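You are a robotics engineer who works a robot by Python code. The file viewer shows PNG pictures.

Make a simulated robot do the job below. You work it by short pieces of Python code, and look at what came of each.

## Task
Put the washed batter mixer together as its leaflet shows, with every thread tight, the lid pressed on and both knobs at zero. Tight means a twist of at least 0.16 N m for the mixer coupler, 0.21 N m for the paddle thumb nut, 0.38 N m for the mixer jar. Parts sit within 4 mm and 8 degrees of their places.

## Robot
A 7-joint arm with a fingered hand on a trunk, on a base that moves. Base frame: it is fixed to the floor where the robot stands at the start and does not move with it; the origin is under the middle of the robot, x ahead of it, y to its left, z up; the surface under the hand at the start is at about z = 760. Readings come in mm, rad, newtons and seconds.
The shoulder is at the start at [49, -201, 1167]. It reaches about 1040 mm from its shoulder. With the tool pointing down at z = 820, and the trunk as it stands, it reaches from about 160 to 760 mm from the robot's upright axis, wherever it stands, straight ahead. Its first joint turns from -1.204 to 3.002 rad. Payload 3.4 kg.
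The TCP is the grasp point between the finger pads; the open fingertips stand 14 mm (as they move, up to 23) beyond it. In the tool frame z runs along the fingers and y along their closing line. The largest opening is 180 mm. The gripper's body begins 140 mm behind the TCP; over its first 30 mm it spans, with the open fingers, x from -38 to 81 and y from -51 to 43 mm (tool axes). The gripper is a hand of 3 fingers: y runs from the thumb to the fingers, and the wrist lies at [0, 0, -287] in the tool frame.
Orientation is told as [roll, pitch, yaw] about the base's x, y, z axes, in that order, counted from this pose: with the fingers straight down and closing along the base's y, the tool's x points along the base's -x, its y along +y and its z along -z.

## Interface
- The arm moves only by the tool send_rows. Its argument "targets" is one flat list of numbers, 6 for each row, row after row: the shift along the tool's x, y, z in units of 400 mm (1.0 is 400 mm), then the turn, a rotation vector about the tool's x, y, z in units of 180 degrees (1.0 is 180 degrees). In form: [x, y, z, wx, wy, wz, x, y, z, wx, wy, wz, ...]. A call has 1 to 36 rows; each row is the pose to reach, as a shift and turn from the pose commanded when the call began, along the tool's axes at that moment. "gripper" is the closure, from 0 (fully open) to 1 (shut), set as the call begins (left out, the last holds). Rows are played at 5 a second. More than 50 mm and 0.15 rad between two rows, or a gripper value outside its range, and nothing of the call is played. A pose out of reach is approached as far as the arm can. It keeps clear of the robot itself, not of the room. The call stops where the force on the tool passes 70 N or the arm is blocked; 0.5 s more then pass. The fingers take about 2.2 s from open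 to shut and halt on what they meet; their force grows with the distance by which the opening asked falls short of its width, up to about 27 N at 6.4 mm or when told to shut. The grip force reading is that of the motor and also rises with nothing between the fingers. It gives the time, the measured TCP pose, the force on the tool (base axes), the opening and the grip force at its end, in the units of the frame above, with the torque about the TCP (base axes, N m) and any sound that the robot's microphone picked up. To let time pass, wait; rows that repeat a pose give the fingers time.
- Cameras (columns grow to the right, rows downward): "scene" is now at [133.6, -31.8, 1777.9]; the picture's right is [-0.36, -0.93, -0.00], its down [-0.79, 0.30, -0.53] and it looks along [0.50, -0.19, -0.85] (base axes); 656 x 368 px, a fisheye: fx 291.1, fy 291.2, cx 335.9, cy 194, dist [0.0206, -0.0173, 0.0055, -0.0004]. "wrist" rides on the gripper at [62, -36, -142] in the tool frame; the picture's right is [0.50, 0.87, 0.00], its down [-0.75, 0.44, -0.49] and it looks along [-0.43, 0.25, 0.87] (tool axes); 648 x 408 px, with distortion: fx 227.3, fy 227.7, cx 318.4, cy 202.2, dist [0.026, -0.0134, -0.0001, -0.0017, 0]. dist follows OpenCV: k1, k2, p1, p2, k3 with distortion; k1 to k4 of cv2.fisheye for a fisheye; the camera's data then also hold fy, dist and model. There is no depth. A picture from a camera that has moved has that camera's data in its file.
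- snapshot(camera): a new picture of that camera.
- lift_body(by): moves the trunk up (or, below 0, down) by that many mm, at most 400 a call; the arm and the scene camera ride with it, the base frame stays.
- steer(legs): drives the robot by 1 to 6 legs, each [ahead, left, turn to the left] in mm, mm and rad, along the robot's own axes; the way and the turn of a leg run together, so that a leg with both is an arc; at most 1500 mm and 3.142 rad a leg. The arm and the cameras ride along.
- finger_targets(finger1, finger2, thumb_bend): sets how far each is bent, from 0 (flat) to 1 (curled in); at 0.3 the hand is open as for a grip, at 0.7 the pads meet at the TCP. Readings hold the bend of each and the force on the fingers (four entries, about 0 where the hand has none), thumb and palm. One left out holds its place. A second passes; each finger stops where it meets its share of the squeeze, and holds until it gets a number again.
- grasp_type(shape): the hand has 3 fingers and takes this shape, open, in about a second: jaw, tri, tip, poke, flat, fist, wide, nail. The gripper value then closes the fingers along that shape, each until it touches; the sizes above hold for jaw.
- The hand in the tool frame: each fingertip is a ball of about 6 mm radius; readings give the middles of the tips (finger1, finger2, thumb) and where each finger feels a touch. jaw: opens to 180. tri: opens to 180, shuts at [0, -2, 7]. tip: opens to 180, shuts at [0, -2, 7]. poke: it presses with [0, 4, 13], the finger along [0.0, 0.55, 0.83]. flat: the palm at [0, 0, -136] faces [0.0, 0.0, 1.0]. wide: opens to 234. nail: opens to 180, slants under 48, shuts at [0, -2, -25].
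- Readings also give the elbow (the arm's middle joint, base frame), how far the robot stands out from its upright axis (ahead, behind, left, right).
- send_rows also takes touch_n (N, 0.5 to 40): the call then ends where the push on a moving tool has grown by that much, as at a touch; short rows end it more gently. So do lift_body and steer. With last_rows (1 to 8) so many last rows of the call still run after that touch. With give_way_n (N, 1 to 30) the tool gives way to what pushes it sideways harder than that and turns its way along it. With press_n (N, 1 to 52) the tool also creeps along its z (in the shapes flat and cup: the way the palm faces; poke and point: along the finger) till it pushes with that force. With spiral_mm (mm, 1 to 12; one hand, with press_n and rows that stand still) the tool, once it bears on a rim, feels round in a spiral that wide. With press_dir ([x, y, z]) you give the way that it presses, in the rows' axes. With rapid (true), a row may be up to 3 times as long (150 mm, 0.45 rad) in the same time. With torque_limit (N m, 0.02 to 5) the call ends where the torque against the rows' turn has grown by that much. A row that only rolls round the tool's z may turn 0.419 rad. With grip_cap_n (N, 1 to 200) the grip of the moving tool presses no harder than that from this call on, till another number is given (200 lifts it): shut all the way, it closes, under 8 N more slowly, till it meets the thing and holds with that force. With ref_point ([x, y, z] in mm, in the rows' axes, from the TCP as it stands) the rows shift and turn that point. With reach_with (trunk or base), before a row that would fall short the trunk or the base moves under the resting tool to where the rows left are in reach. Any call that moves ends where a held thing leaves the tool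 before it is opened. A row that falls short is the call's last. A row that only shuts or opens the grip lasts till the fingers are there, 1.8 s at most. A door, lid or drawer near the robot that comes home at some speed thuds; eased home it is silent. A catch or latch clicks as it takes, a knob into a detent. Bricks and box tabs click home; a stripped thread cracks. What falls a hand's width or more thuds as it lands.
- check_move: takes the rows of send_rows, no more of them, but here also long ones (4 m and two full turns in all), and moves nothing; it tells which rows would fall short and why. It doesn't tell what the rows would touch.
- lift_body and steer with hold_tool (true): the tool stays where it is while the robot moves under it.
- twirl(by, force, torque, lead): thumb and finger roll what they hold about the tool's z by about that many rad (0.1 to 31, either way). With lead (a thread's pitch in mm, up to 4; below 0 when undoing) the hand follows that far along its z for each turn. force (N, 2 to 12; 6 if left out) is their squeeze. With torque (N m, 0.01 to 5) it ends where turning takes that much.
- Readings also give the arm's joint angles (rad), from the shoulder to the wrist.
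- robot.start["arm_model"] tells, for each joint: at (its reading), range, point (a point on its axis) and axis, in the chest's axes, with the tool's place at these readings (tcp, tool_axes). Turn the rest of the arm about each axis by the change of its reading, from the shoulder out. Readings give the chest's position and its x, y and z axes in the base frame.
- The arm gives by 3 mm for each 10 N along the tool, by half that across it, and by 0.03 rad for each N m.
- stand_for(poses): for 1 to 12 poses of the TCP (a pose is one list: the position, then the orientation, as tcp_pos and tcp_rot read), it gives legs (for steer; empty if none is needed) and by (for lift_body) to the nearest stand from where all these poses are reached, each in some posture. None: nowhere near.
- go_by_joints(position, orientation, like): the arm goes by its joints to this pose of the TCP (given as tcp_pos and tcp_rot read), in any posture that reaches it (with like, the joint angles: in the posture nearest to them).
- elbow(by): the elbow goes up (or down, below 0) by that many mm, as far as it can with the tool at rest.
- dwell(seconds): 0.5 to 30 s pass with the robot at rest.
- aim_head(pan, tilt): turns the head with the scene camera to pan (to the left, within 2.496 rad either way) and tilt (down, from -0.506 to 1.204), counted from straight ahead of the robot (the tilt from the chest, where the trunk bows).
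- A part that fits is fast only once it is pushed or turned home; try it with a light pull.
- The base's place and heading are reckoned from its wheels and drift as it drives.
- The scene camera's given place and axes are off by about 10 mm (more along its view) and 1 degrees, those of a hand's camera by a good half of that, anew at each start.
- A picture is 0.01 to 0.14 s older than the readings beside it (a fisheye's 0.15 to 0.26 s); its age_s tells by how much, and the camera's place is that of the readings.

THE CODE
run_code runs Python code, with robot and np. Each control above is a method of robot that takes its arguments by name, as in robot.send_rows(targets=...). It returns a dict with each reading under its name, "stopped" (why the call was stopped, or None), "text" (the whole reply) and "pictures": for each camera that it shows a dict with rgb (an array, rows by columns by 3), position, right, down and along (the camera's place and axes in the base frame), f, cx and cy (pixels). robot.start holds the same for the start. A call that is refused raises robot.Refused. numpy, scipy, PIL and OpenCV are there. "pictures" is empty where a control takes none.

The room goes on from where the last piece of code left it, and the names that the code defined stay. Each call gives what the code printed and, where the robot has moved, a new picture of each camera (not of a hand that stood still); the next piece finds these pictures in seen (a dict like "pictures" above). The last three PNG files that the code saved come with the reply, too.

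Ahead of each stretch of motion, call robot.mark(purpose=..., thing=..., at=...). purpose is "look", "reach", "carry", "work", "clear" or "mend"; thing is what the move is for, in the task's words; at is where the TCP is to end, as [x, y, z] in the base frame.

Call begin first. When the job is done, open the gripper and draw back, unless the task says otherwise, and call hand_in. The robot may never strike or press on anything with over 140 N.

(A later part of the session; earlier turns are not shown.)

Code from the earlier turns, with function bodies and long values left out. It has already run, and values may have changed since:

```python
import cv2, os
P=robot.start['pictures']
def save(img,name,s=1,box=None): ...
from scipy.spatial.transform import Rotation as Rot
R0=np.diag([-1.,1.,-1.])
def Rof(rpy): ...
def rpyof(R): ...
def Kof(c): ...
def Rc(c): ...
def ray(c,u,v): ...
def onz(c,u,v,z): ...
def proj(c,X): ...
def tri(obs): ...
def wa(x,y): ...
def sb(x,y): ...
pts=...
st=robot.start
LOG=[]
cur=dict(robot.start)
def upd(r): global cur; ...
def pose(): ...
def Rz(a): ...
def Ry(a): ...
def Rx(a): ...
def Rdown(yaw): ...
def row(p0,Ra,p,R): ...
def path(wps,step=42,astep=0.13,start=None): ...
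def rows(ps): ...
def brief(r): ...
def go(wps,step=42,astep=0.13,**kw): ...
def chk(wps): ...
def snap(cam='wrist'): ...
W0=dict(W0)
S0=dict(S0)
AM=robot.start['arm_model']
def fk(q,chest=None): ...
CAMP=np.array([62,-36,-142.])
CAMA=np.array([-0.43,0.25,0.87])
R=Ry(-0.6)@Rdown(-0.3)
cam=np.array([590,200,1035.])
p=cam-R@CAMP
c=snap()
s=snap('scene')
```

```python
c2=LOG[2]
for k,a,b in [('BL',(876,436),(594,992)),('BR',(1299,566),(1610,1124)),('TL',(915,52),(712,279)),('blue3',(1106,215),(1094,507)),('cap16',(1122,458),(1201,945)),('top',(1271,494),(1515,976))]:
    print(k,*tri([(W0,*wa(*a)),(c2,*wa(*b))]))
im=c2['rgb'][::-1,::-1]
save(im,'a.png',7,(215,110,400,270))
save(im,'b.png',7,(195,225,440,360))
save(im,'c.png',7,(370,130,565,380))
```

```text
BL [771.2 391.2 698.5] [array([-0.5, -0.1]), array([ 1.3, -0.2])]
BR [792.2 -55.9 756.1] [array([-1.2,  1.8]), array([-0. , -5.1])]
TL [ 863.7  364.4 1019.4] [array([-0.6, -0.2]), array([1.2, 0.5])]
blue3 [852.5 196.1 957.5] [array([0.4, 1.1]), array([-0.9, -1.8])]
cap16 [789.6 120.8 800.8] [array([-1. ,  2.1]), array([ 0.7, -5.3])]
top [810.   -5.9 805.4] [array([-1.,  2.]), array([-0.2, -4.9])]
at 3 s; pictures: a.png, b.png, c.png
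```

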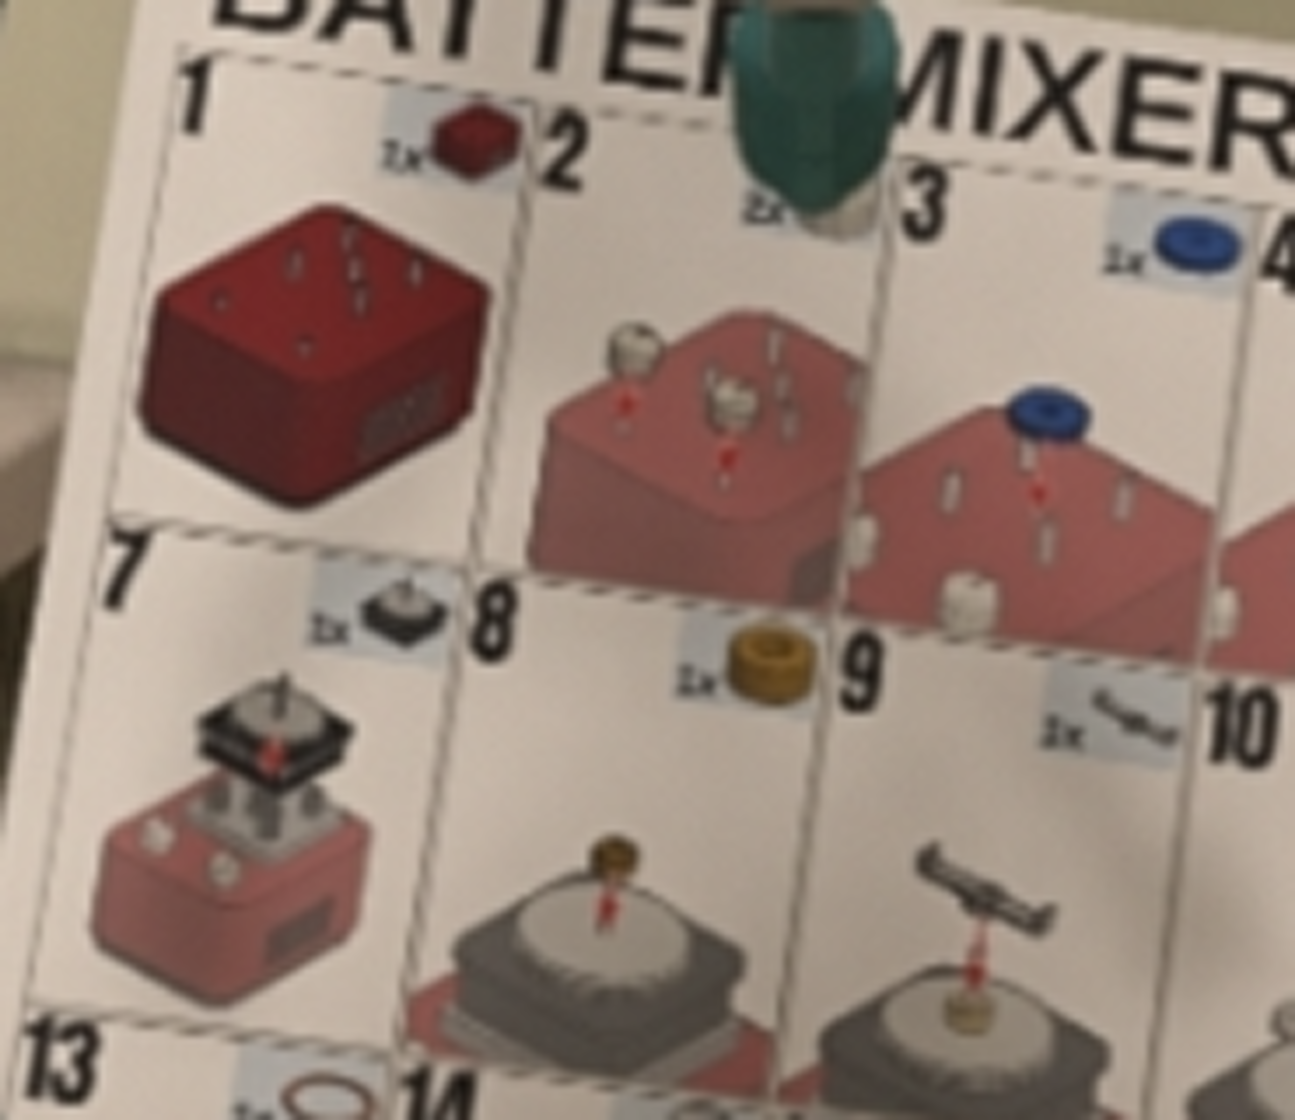

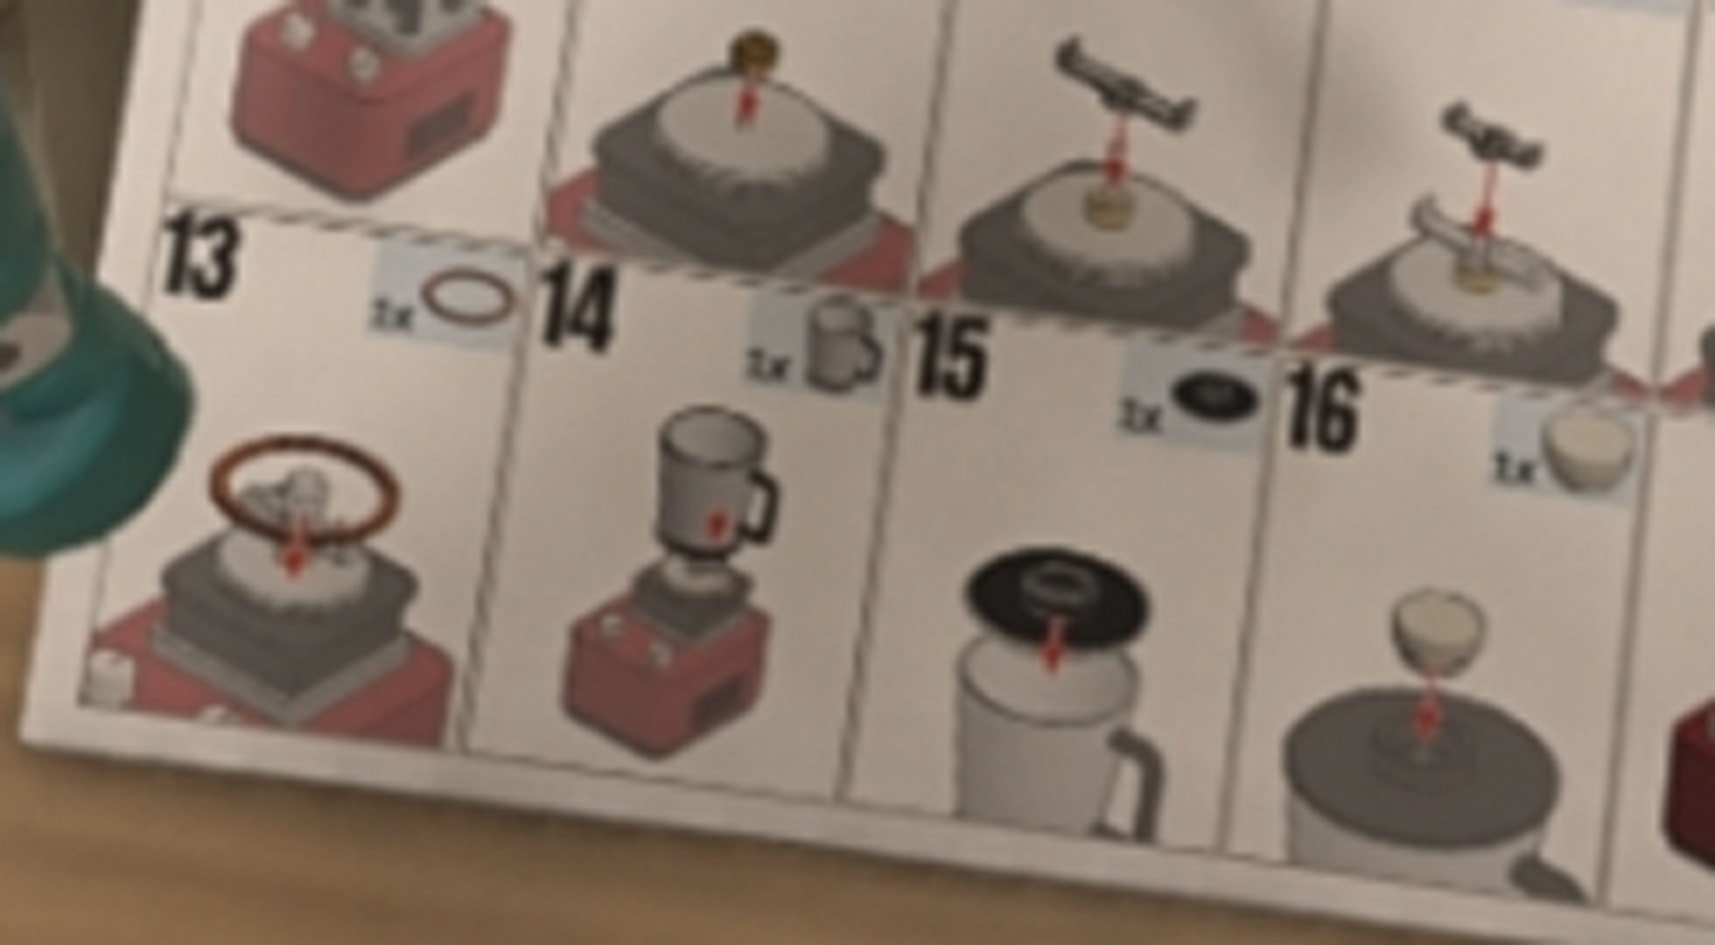

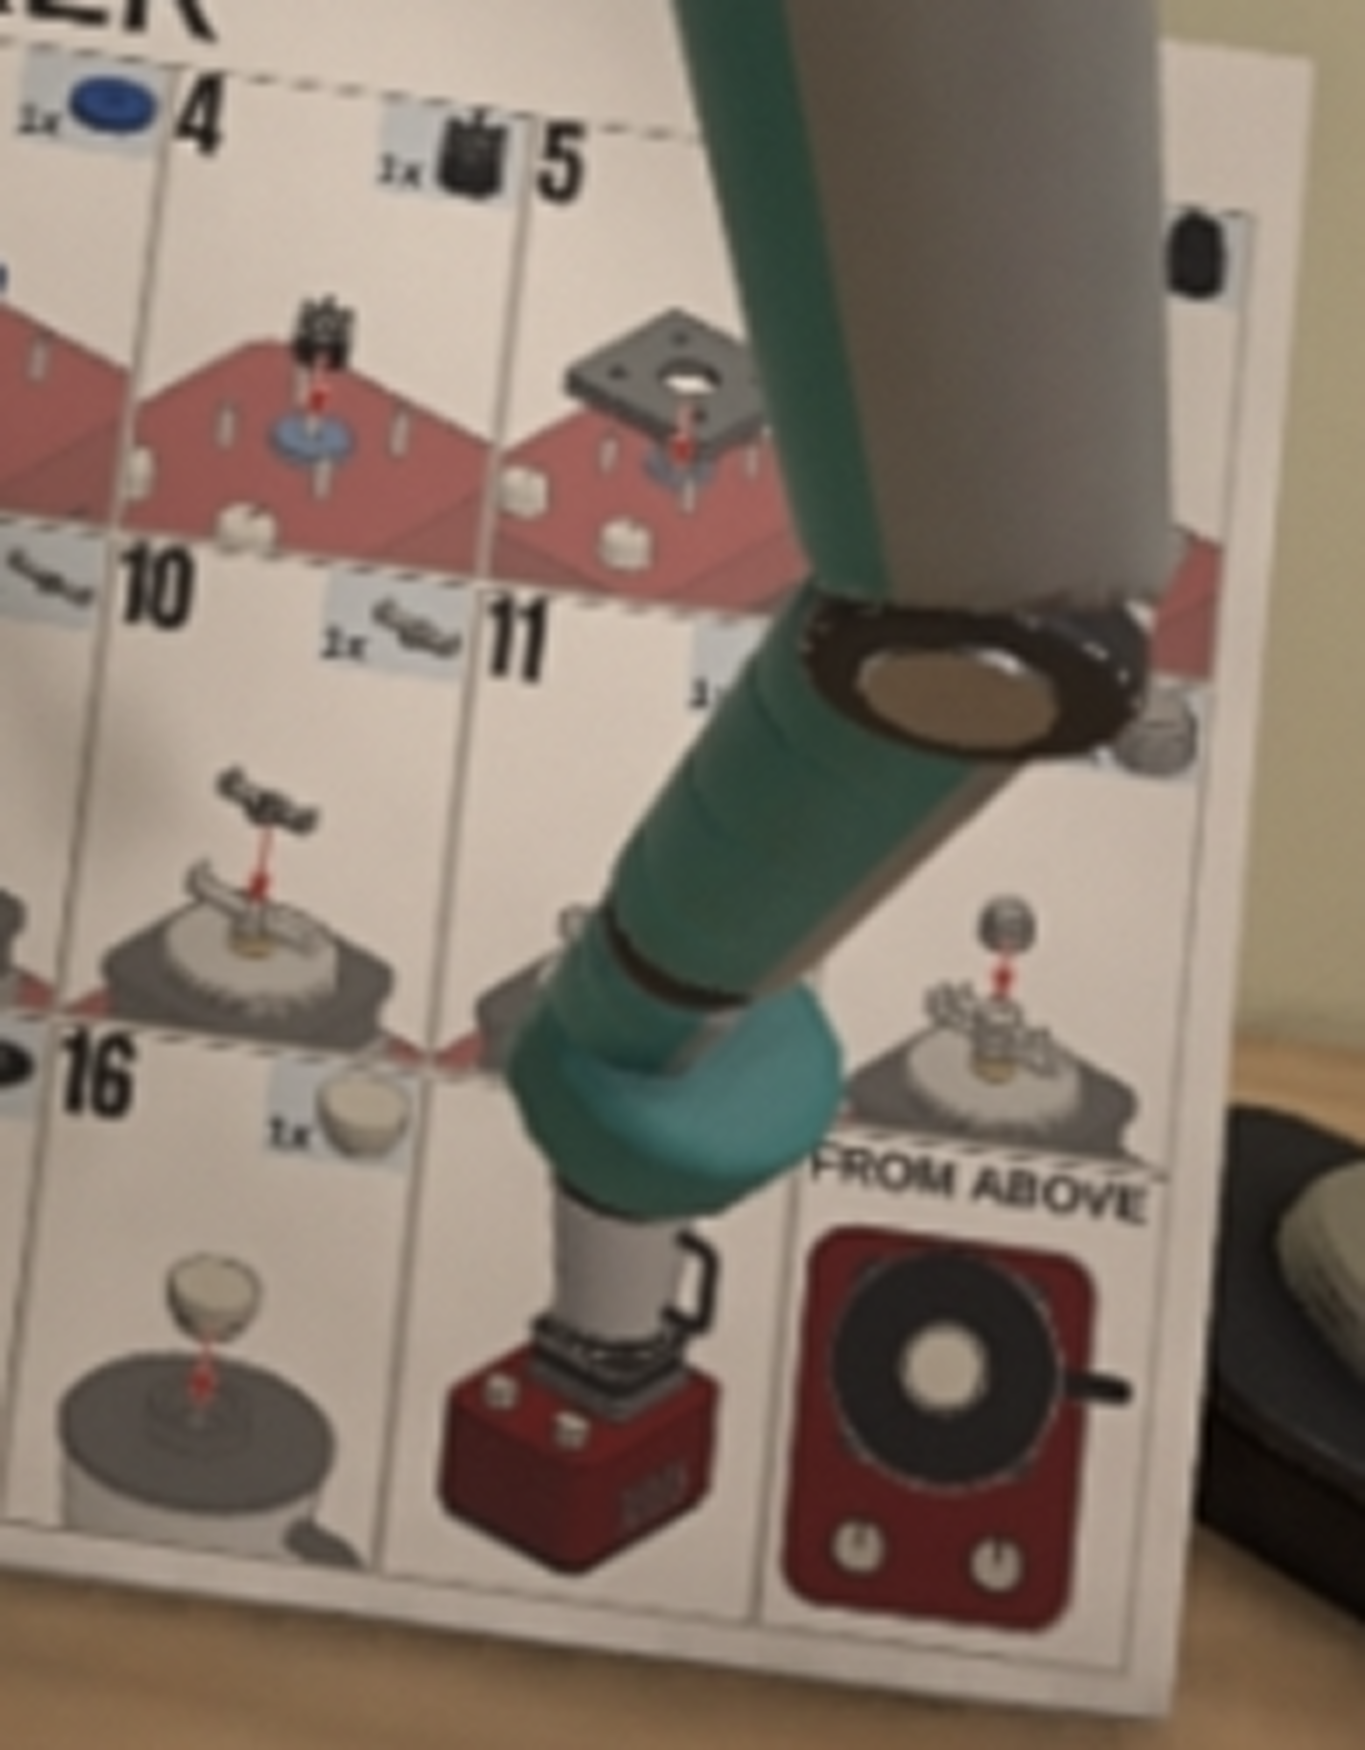

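```python
R=Ry(-0.6)@Rdown(-0.3); cam=np.array([625,25,1020.]); p=cam-R@CAMP
robot.mark(purpose='look',thing='leaflet',at=list(p))
go([(p,R)])
c=snap()
im=c['rgb'][::-1,::-1]
save(im,'a.png',3)
save(im,'b.png',7,(210,110,450,280))
save(im,'c.png',7,(200,240,440,408))
```

```text
stopped: None | t=5.0 tcp_pos=[765.3, 43.4, 939.8] tcp_rot=[0.202, -0.568, -0.356] force=[0.5, 0.5, -0.3] wrist_torque=[-0.02, -0.01, -0.04] finger_gap=179.9 finger_force=0.1 finger forces=[0.1, 0.0, 0.0, 0.0, 0.1, 0.0] joint angles=[1.719, 0.262, -1.527, 1.267, -2.059, 1.319, 2.923]
   > joints allow a turn about the tool's z of: [0.524, -5.934]
pic 4 wrist
at 5 s; pictures: scene, wrist, a.png, b.png, c.png
```

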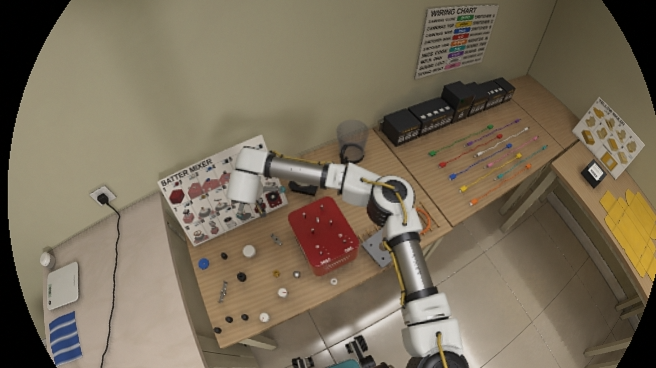

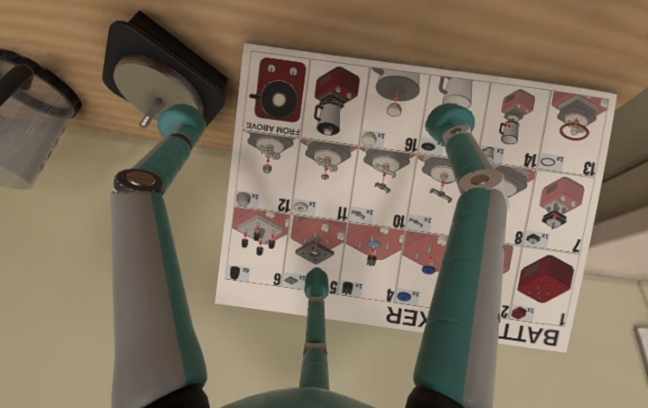

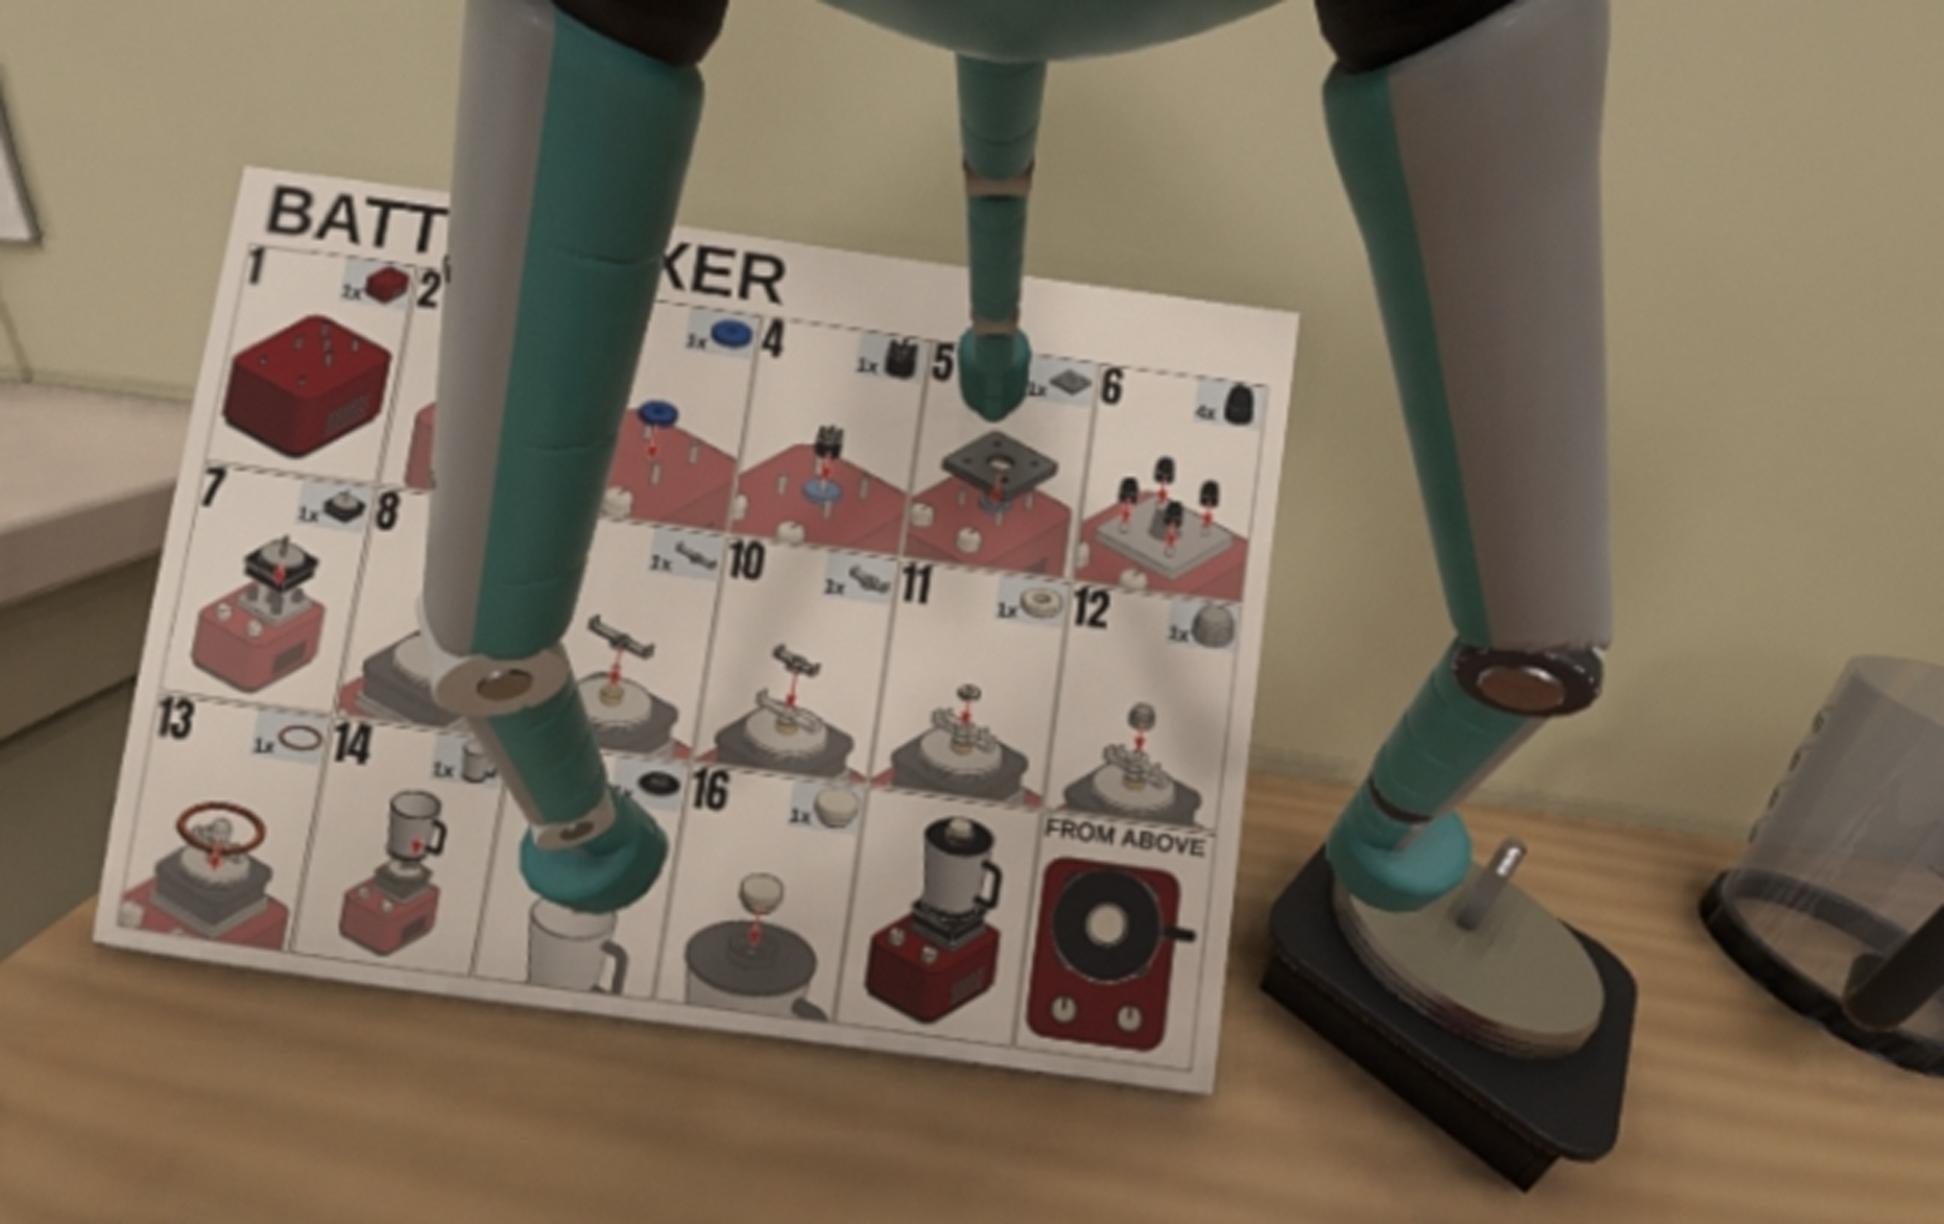

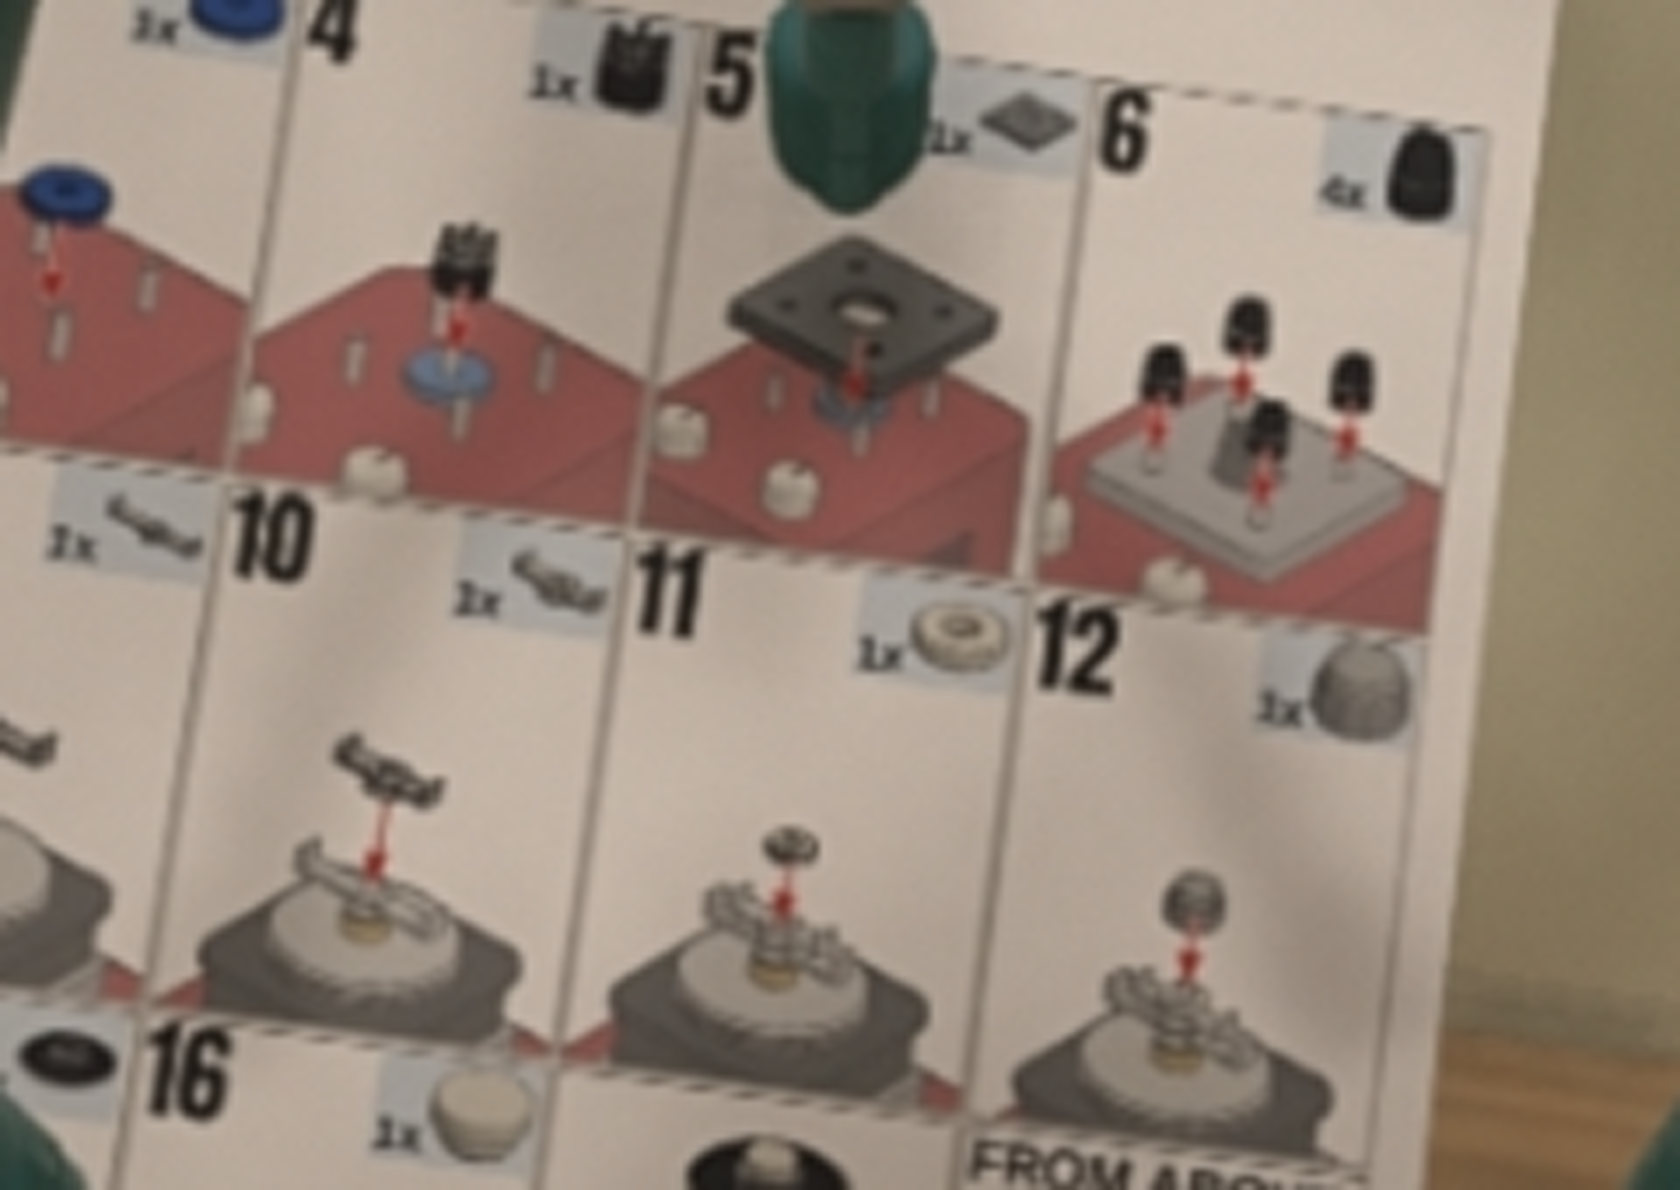

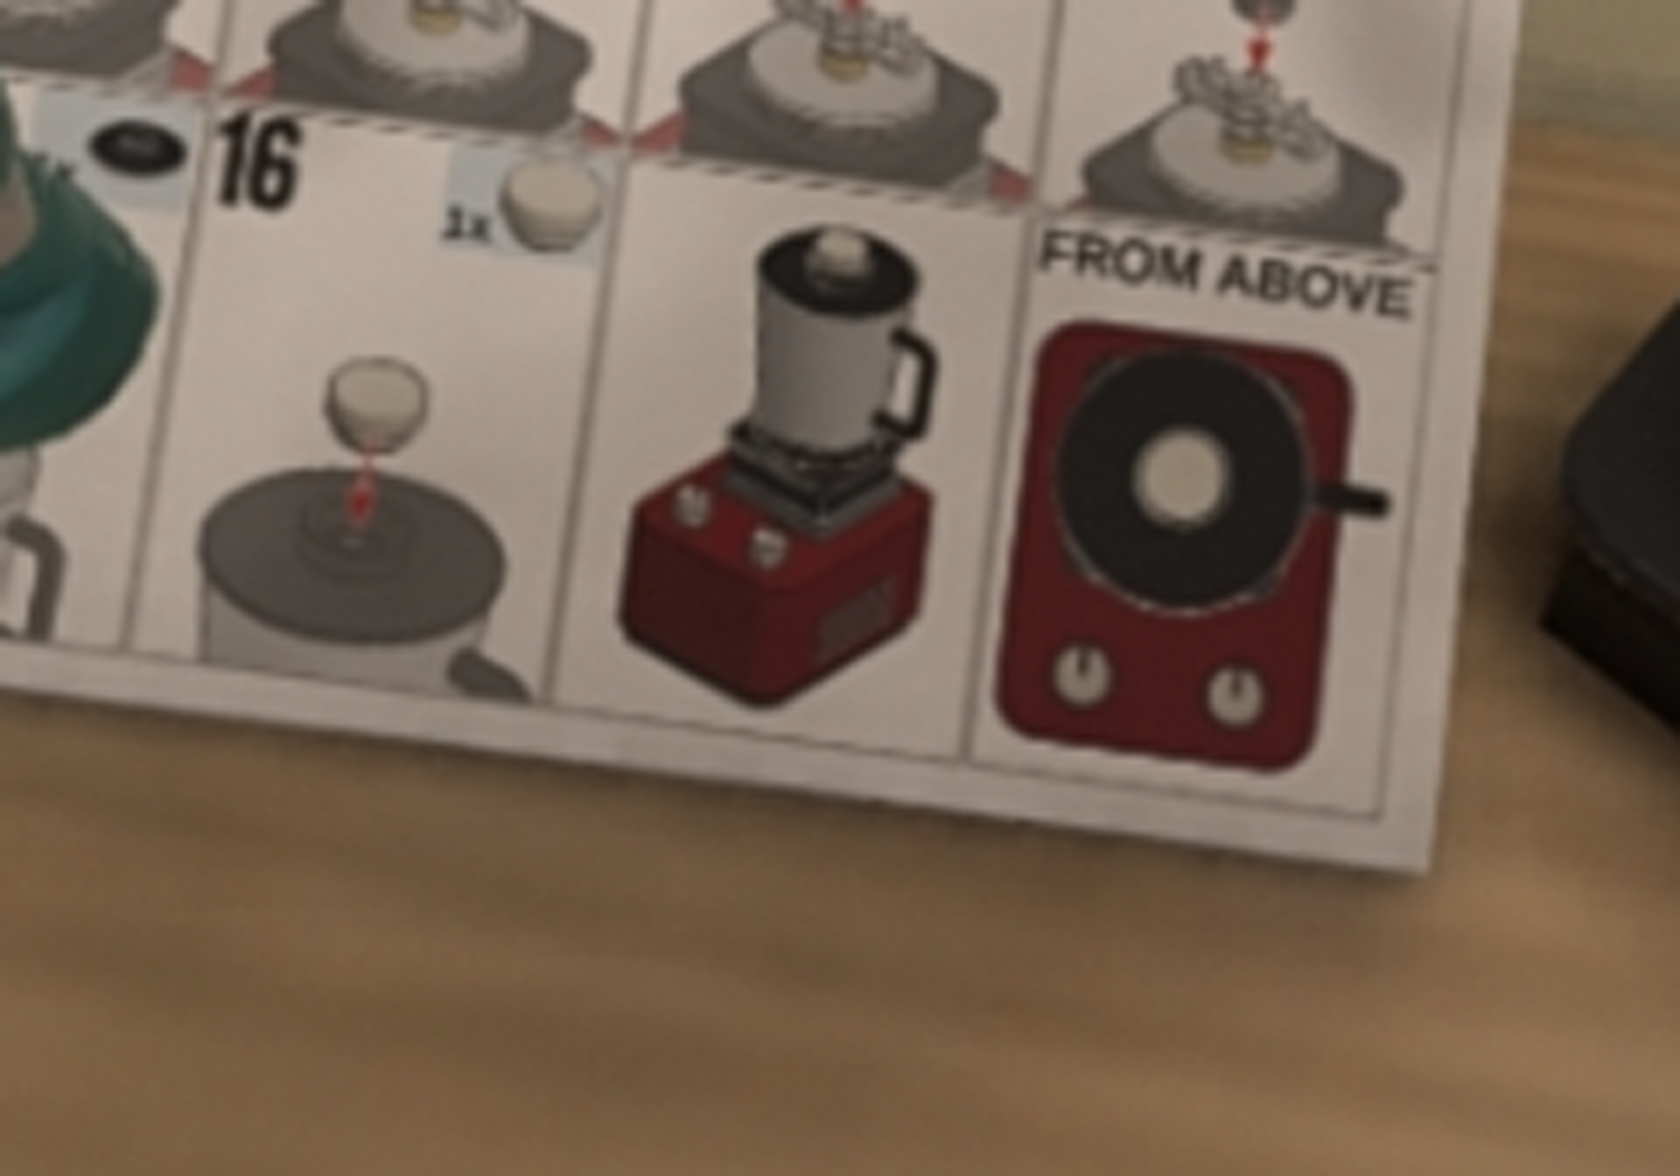

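```python
for a,b in [((835,860),(815,864)),((989,842),(1003,858))]:
    d=onz(W0,*wa(*b),778)-onz(W0,*wa(*a),778); print(np.degrees(np.arctan2(d[1],d[0])))
p=np.array([560,-130,1010.]);R=Rdown(0.35)
robot.mark(purpose='look',thing='motor base shafts',at=list(p))
go([(p,R)])
c=snap()
save(c['rgb'][::-1,::-1],'a.png',3)
```

```text
130.79188334849007
-107.78446885868473
stopped: None | t=6.9 tcp_pos=[559.0, -129.5, 1010.1] tcp_rot=[-0.001, 0.0, 0.343] force=[0.4, 0.2, 0.0] wrist_torque=[-0.02, -0.02, 0.0] finger_gap=179.9 finger_force=0.0 finger forces=[0.0, 0.0, 0.0, 0.0, 0.0, 0.0] joint angles=[1.827, 0.677, -1.447, 1.552, -1.454, 1.794, 2.122]
   > joints allow a turn about the tool's z of: [0.873, -5.061]
pic 5 wrist
at 7 s; pictures: scene, wrist, a.png
```

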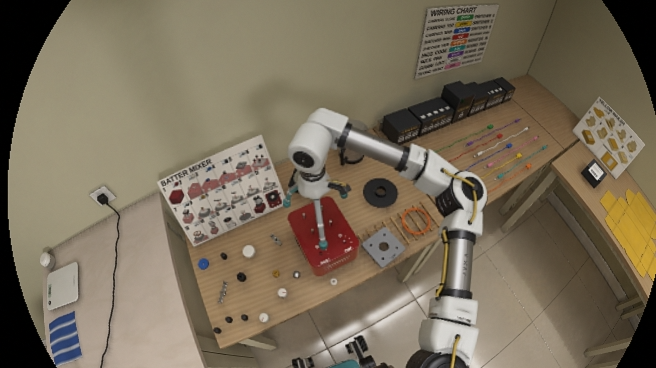

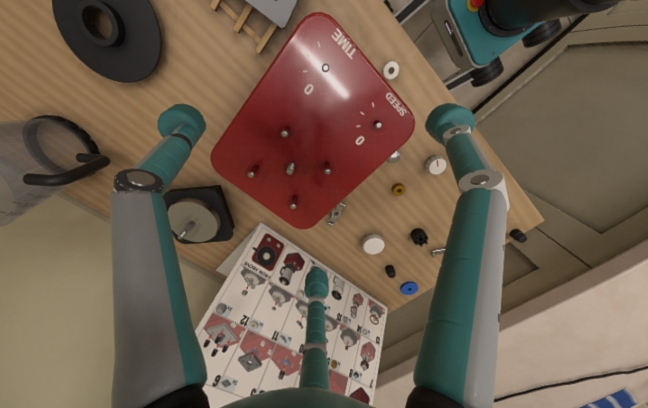

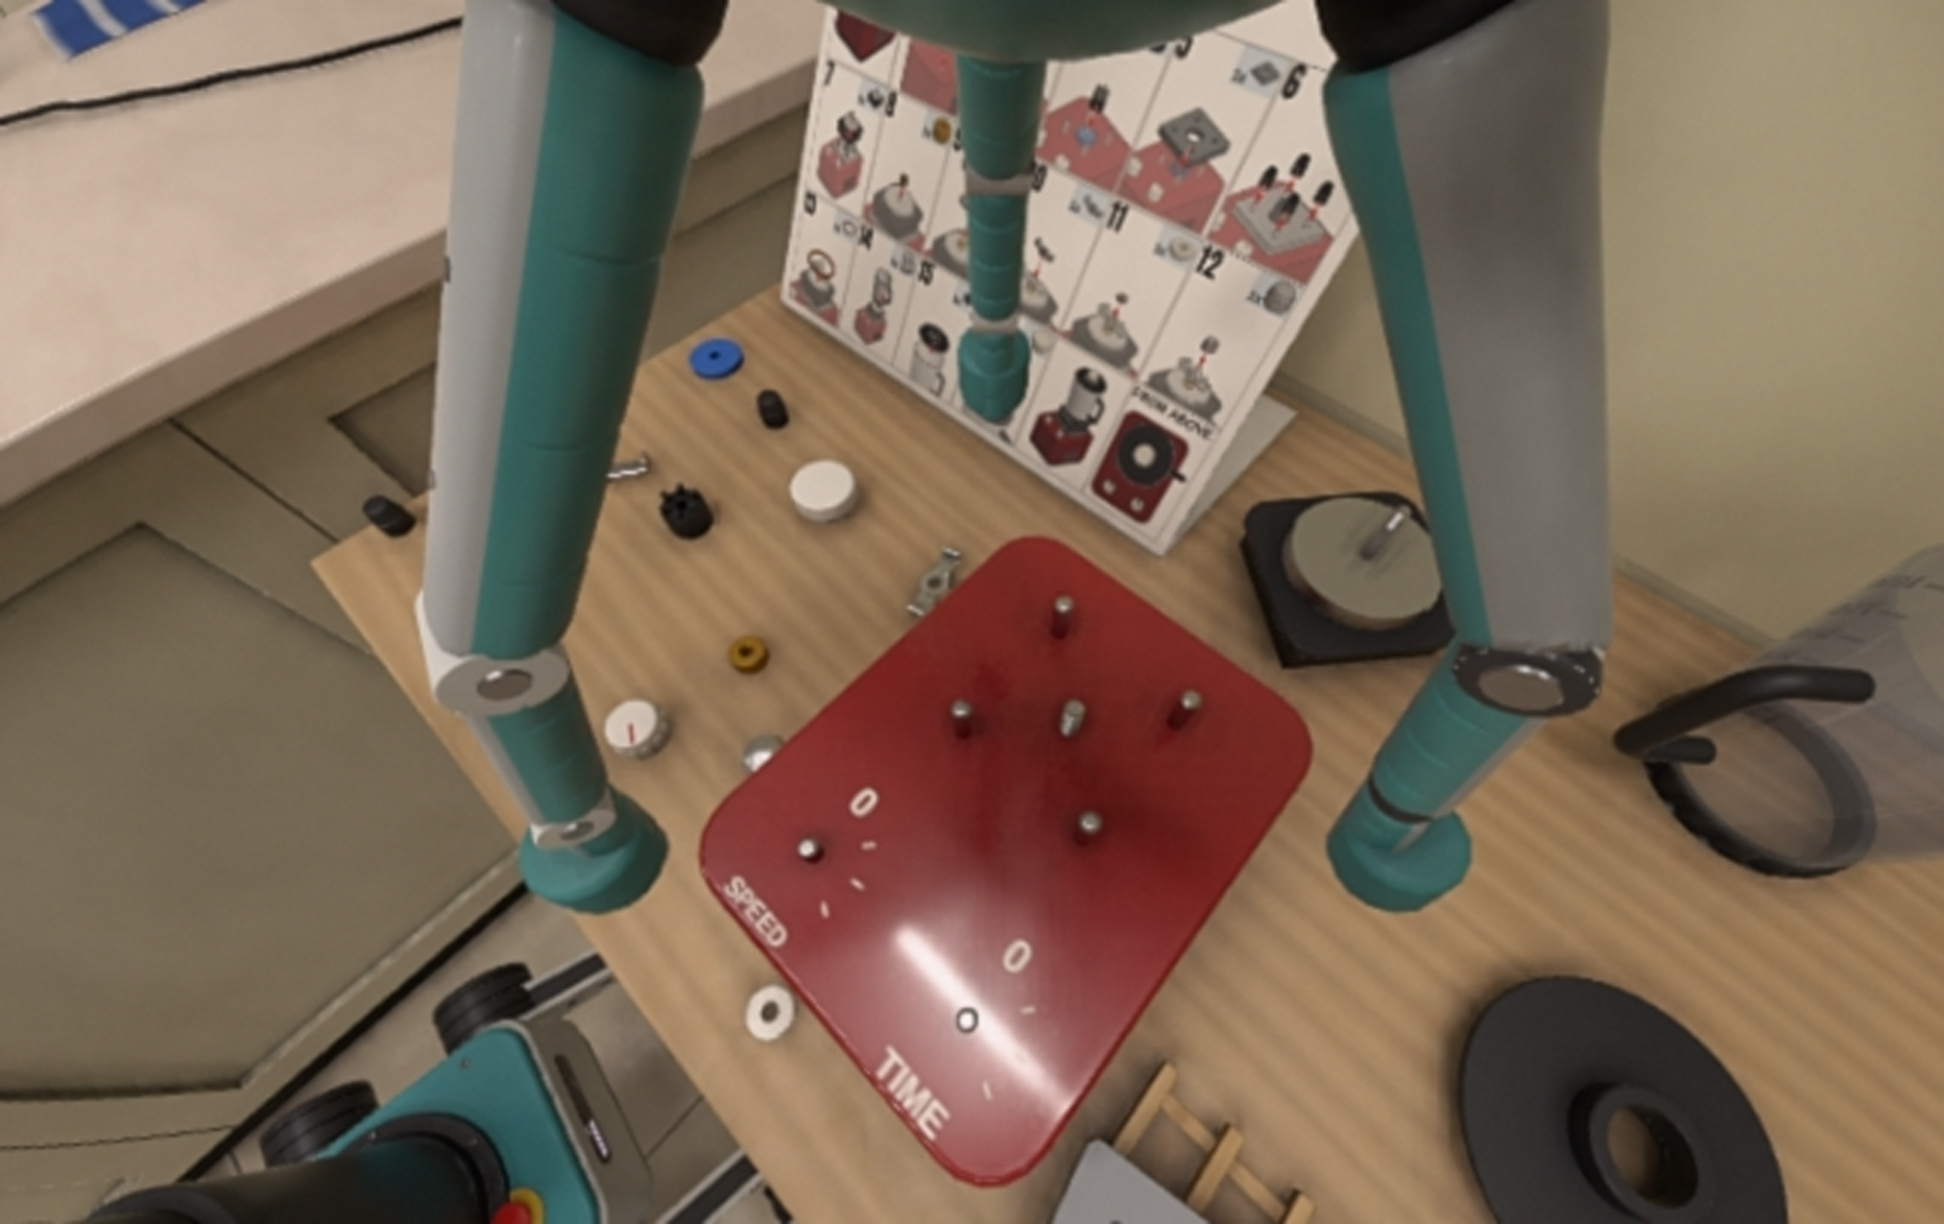

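```python
c5=LOG[5]
for k,a,b in [('studFL',(1377,643),(1064,605)),('studNL',(1362,742),(961,712)),('studNR',(1494,789),(1089,823)),('shaftS',(1310,876),(809,849)),('shaftT',(1486,946),(967,1020)),('zeroS',(1312,831),(863,803)),('zeroT',(1476,895),(1016,956)),
  ('washer',(1219,1017),(770,1012)),('brass',(1036,749),(747,652)),('knobB',(989,842),(632,725)),('blue',(849,502),(716,356)),('cap',(1021,594),(824,485)),('corner',(609,775),(312,566)),('leafBL',(876,436),(781,299)),('leafBR',(1299,566),(1162,555))]:
    print(k,*tri([(W0,*wa(*a)),(c5,*wa(*b))]))
im=c5['rgb'][::-1,::-1]
save(im,'a.png',8,(230,180,440,400))
```

```text
studFL [634.8 -91.4 897.2] [array([ 0. , -0.2]), array([-0.1,  0.3])]
studNL [ 569.7 -100.3  896.8] [array([-0. , -0.6]), array([-0.3,  0.8])]
studNR [ 577.4 -164.8  899. ] [array([-0.1, -0.4]), array([-0.2,  0.6])]
shaftS [ 493.3 -100.9  882.3] [array([-0.1, -0.7]), array([-0.3,  0.9])]
shaftT [ 503.9 -183.1  884.3] [array([-0.3, -0.7]), array([-0.2,  1. ])]
zeroS [519.3 -97.5 874.2] [array([-0.1, -0.6]), array([-0.3,  0.8])]
zeroT [ 530.  -179.4  874.4] [array([-0.2, -0.6]), array([-0.2,  0.8])]
washer [ 427.  -115.4  755.6] [array([-0.3, -1. ]), array([-0.4,  1.3])]
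brass [521.2  64.8 761.2] [array([ 0. , -0.7]), array([-0.3,  0.7])]
knobB [444.2  61.3 769.5] [array([-0. , -0.5]), array([-0.2,  0.6])]
blue [644.7 326.1 758.6] [array([ 0.1, -0.4]), array([-0.2,  0.5])]
cap [630.6 137.6 772.4] [array([0. , 0.1]), array([ 0. , -0.1])]
corner [339.4 313.5 770.9] [array([ 0.1, -6. ]), array([-2.4,  5.8])]
leafBL [724.  349.9 761.3] [array([ 0. , -0.2]), array([-0.1,  0.2])]
leafBR [783.2 -55.1 756.4] [array([ 0.1, -0.5]), array([-0.3,  0.6])]
at 7 s; pictures: a.png
```

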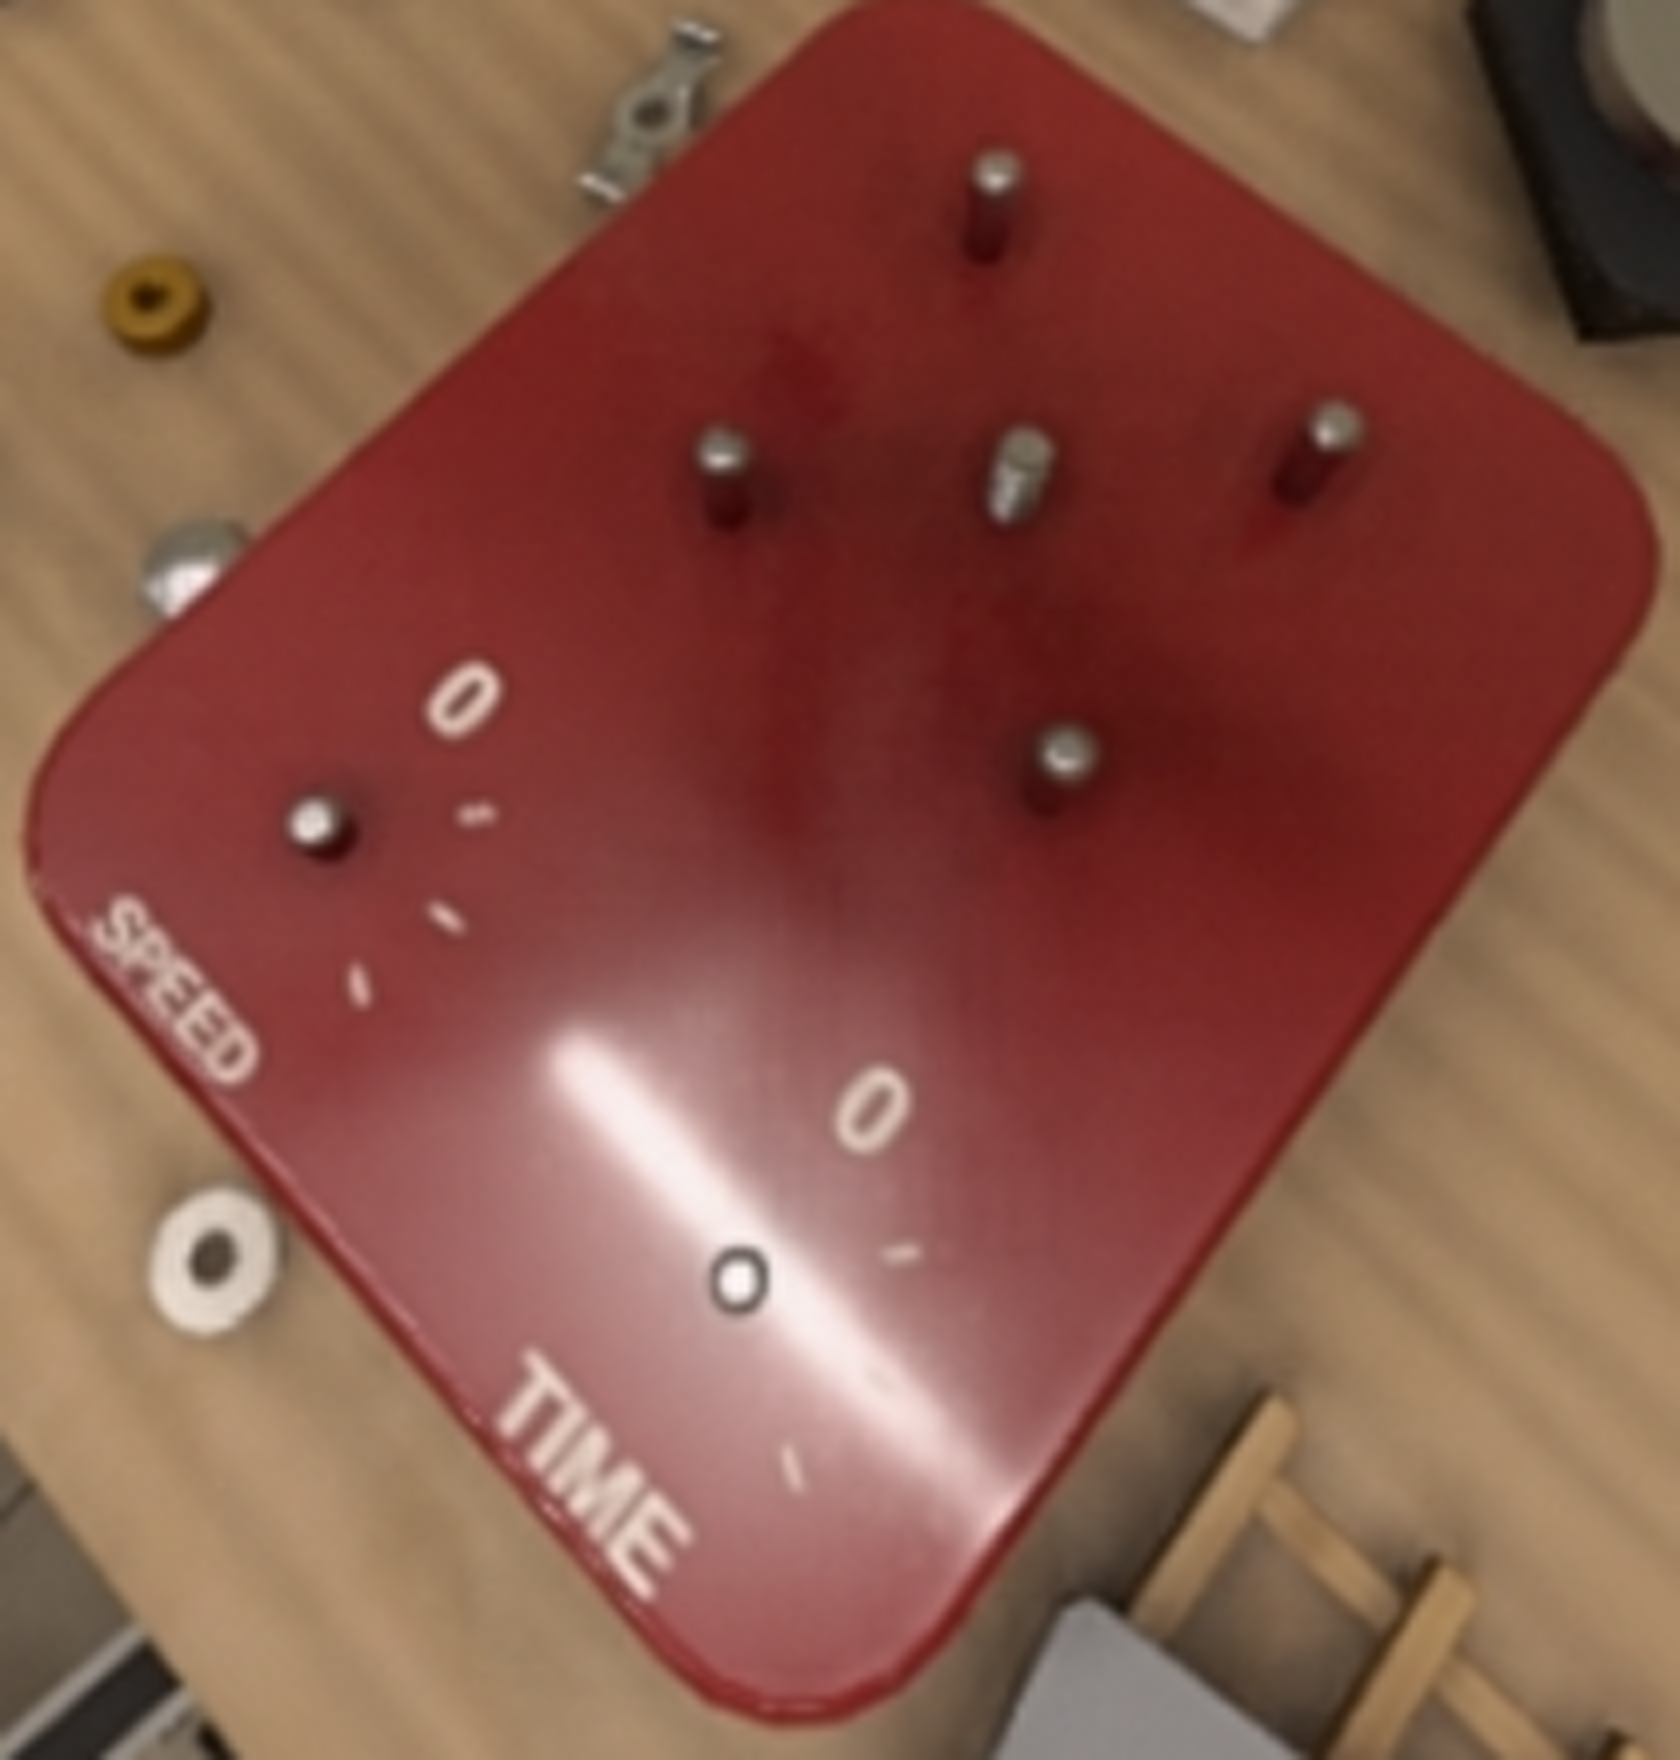

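```python
robot.mark(purpose='reach',thing='knob',at=[444,61,775])
go([([470,40,930],Rdown(0.3)),([444,61,850],Rdown(0.3))],gripper=0.62)
print(cur['fingertips'],cur['bend'])
c=snap()
save(c['rgb'][::-1,::-1],'a.png',3)
```

```text
stopped: None | t=9.1 tcp_pos=[443.8, 63.2, 848.3] tcp_rot=[0.0, -0.002, 0.304] force=[0.6, -0.8, -0.2] wrist_torque=[0.0, 0.02, 0.0] finger_gap=69.0 finger_force=0.1 finger forces=[0.1, 0.1, 0.0, 0.1, 0.0, 0.0] joint angles=[1.613, 0.319, -1.583, 1.751, -1.634, 1.552, 2.7]
   > joints allow a turn about the tool's z of: [0.349, -5.585]
[[35.4, 20.3, 7.8], [-35.1, 20.6, 8.0], [-0.6, -41.3, 6.4]] [0.55, 0.55, 0.55]
pic 6 wrist
at 9 s; pictures: scene, wrist, a.png
```

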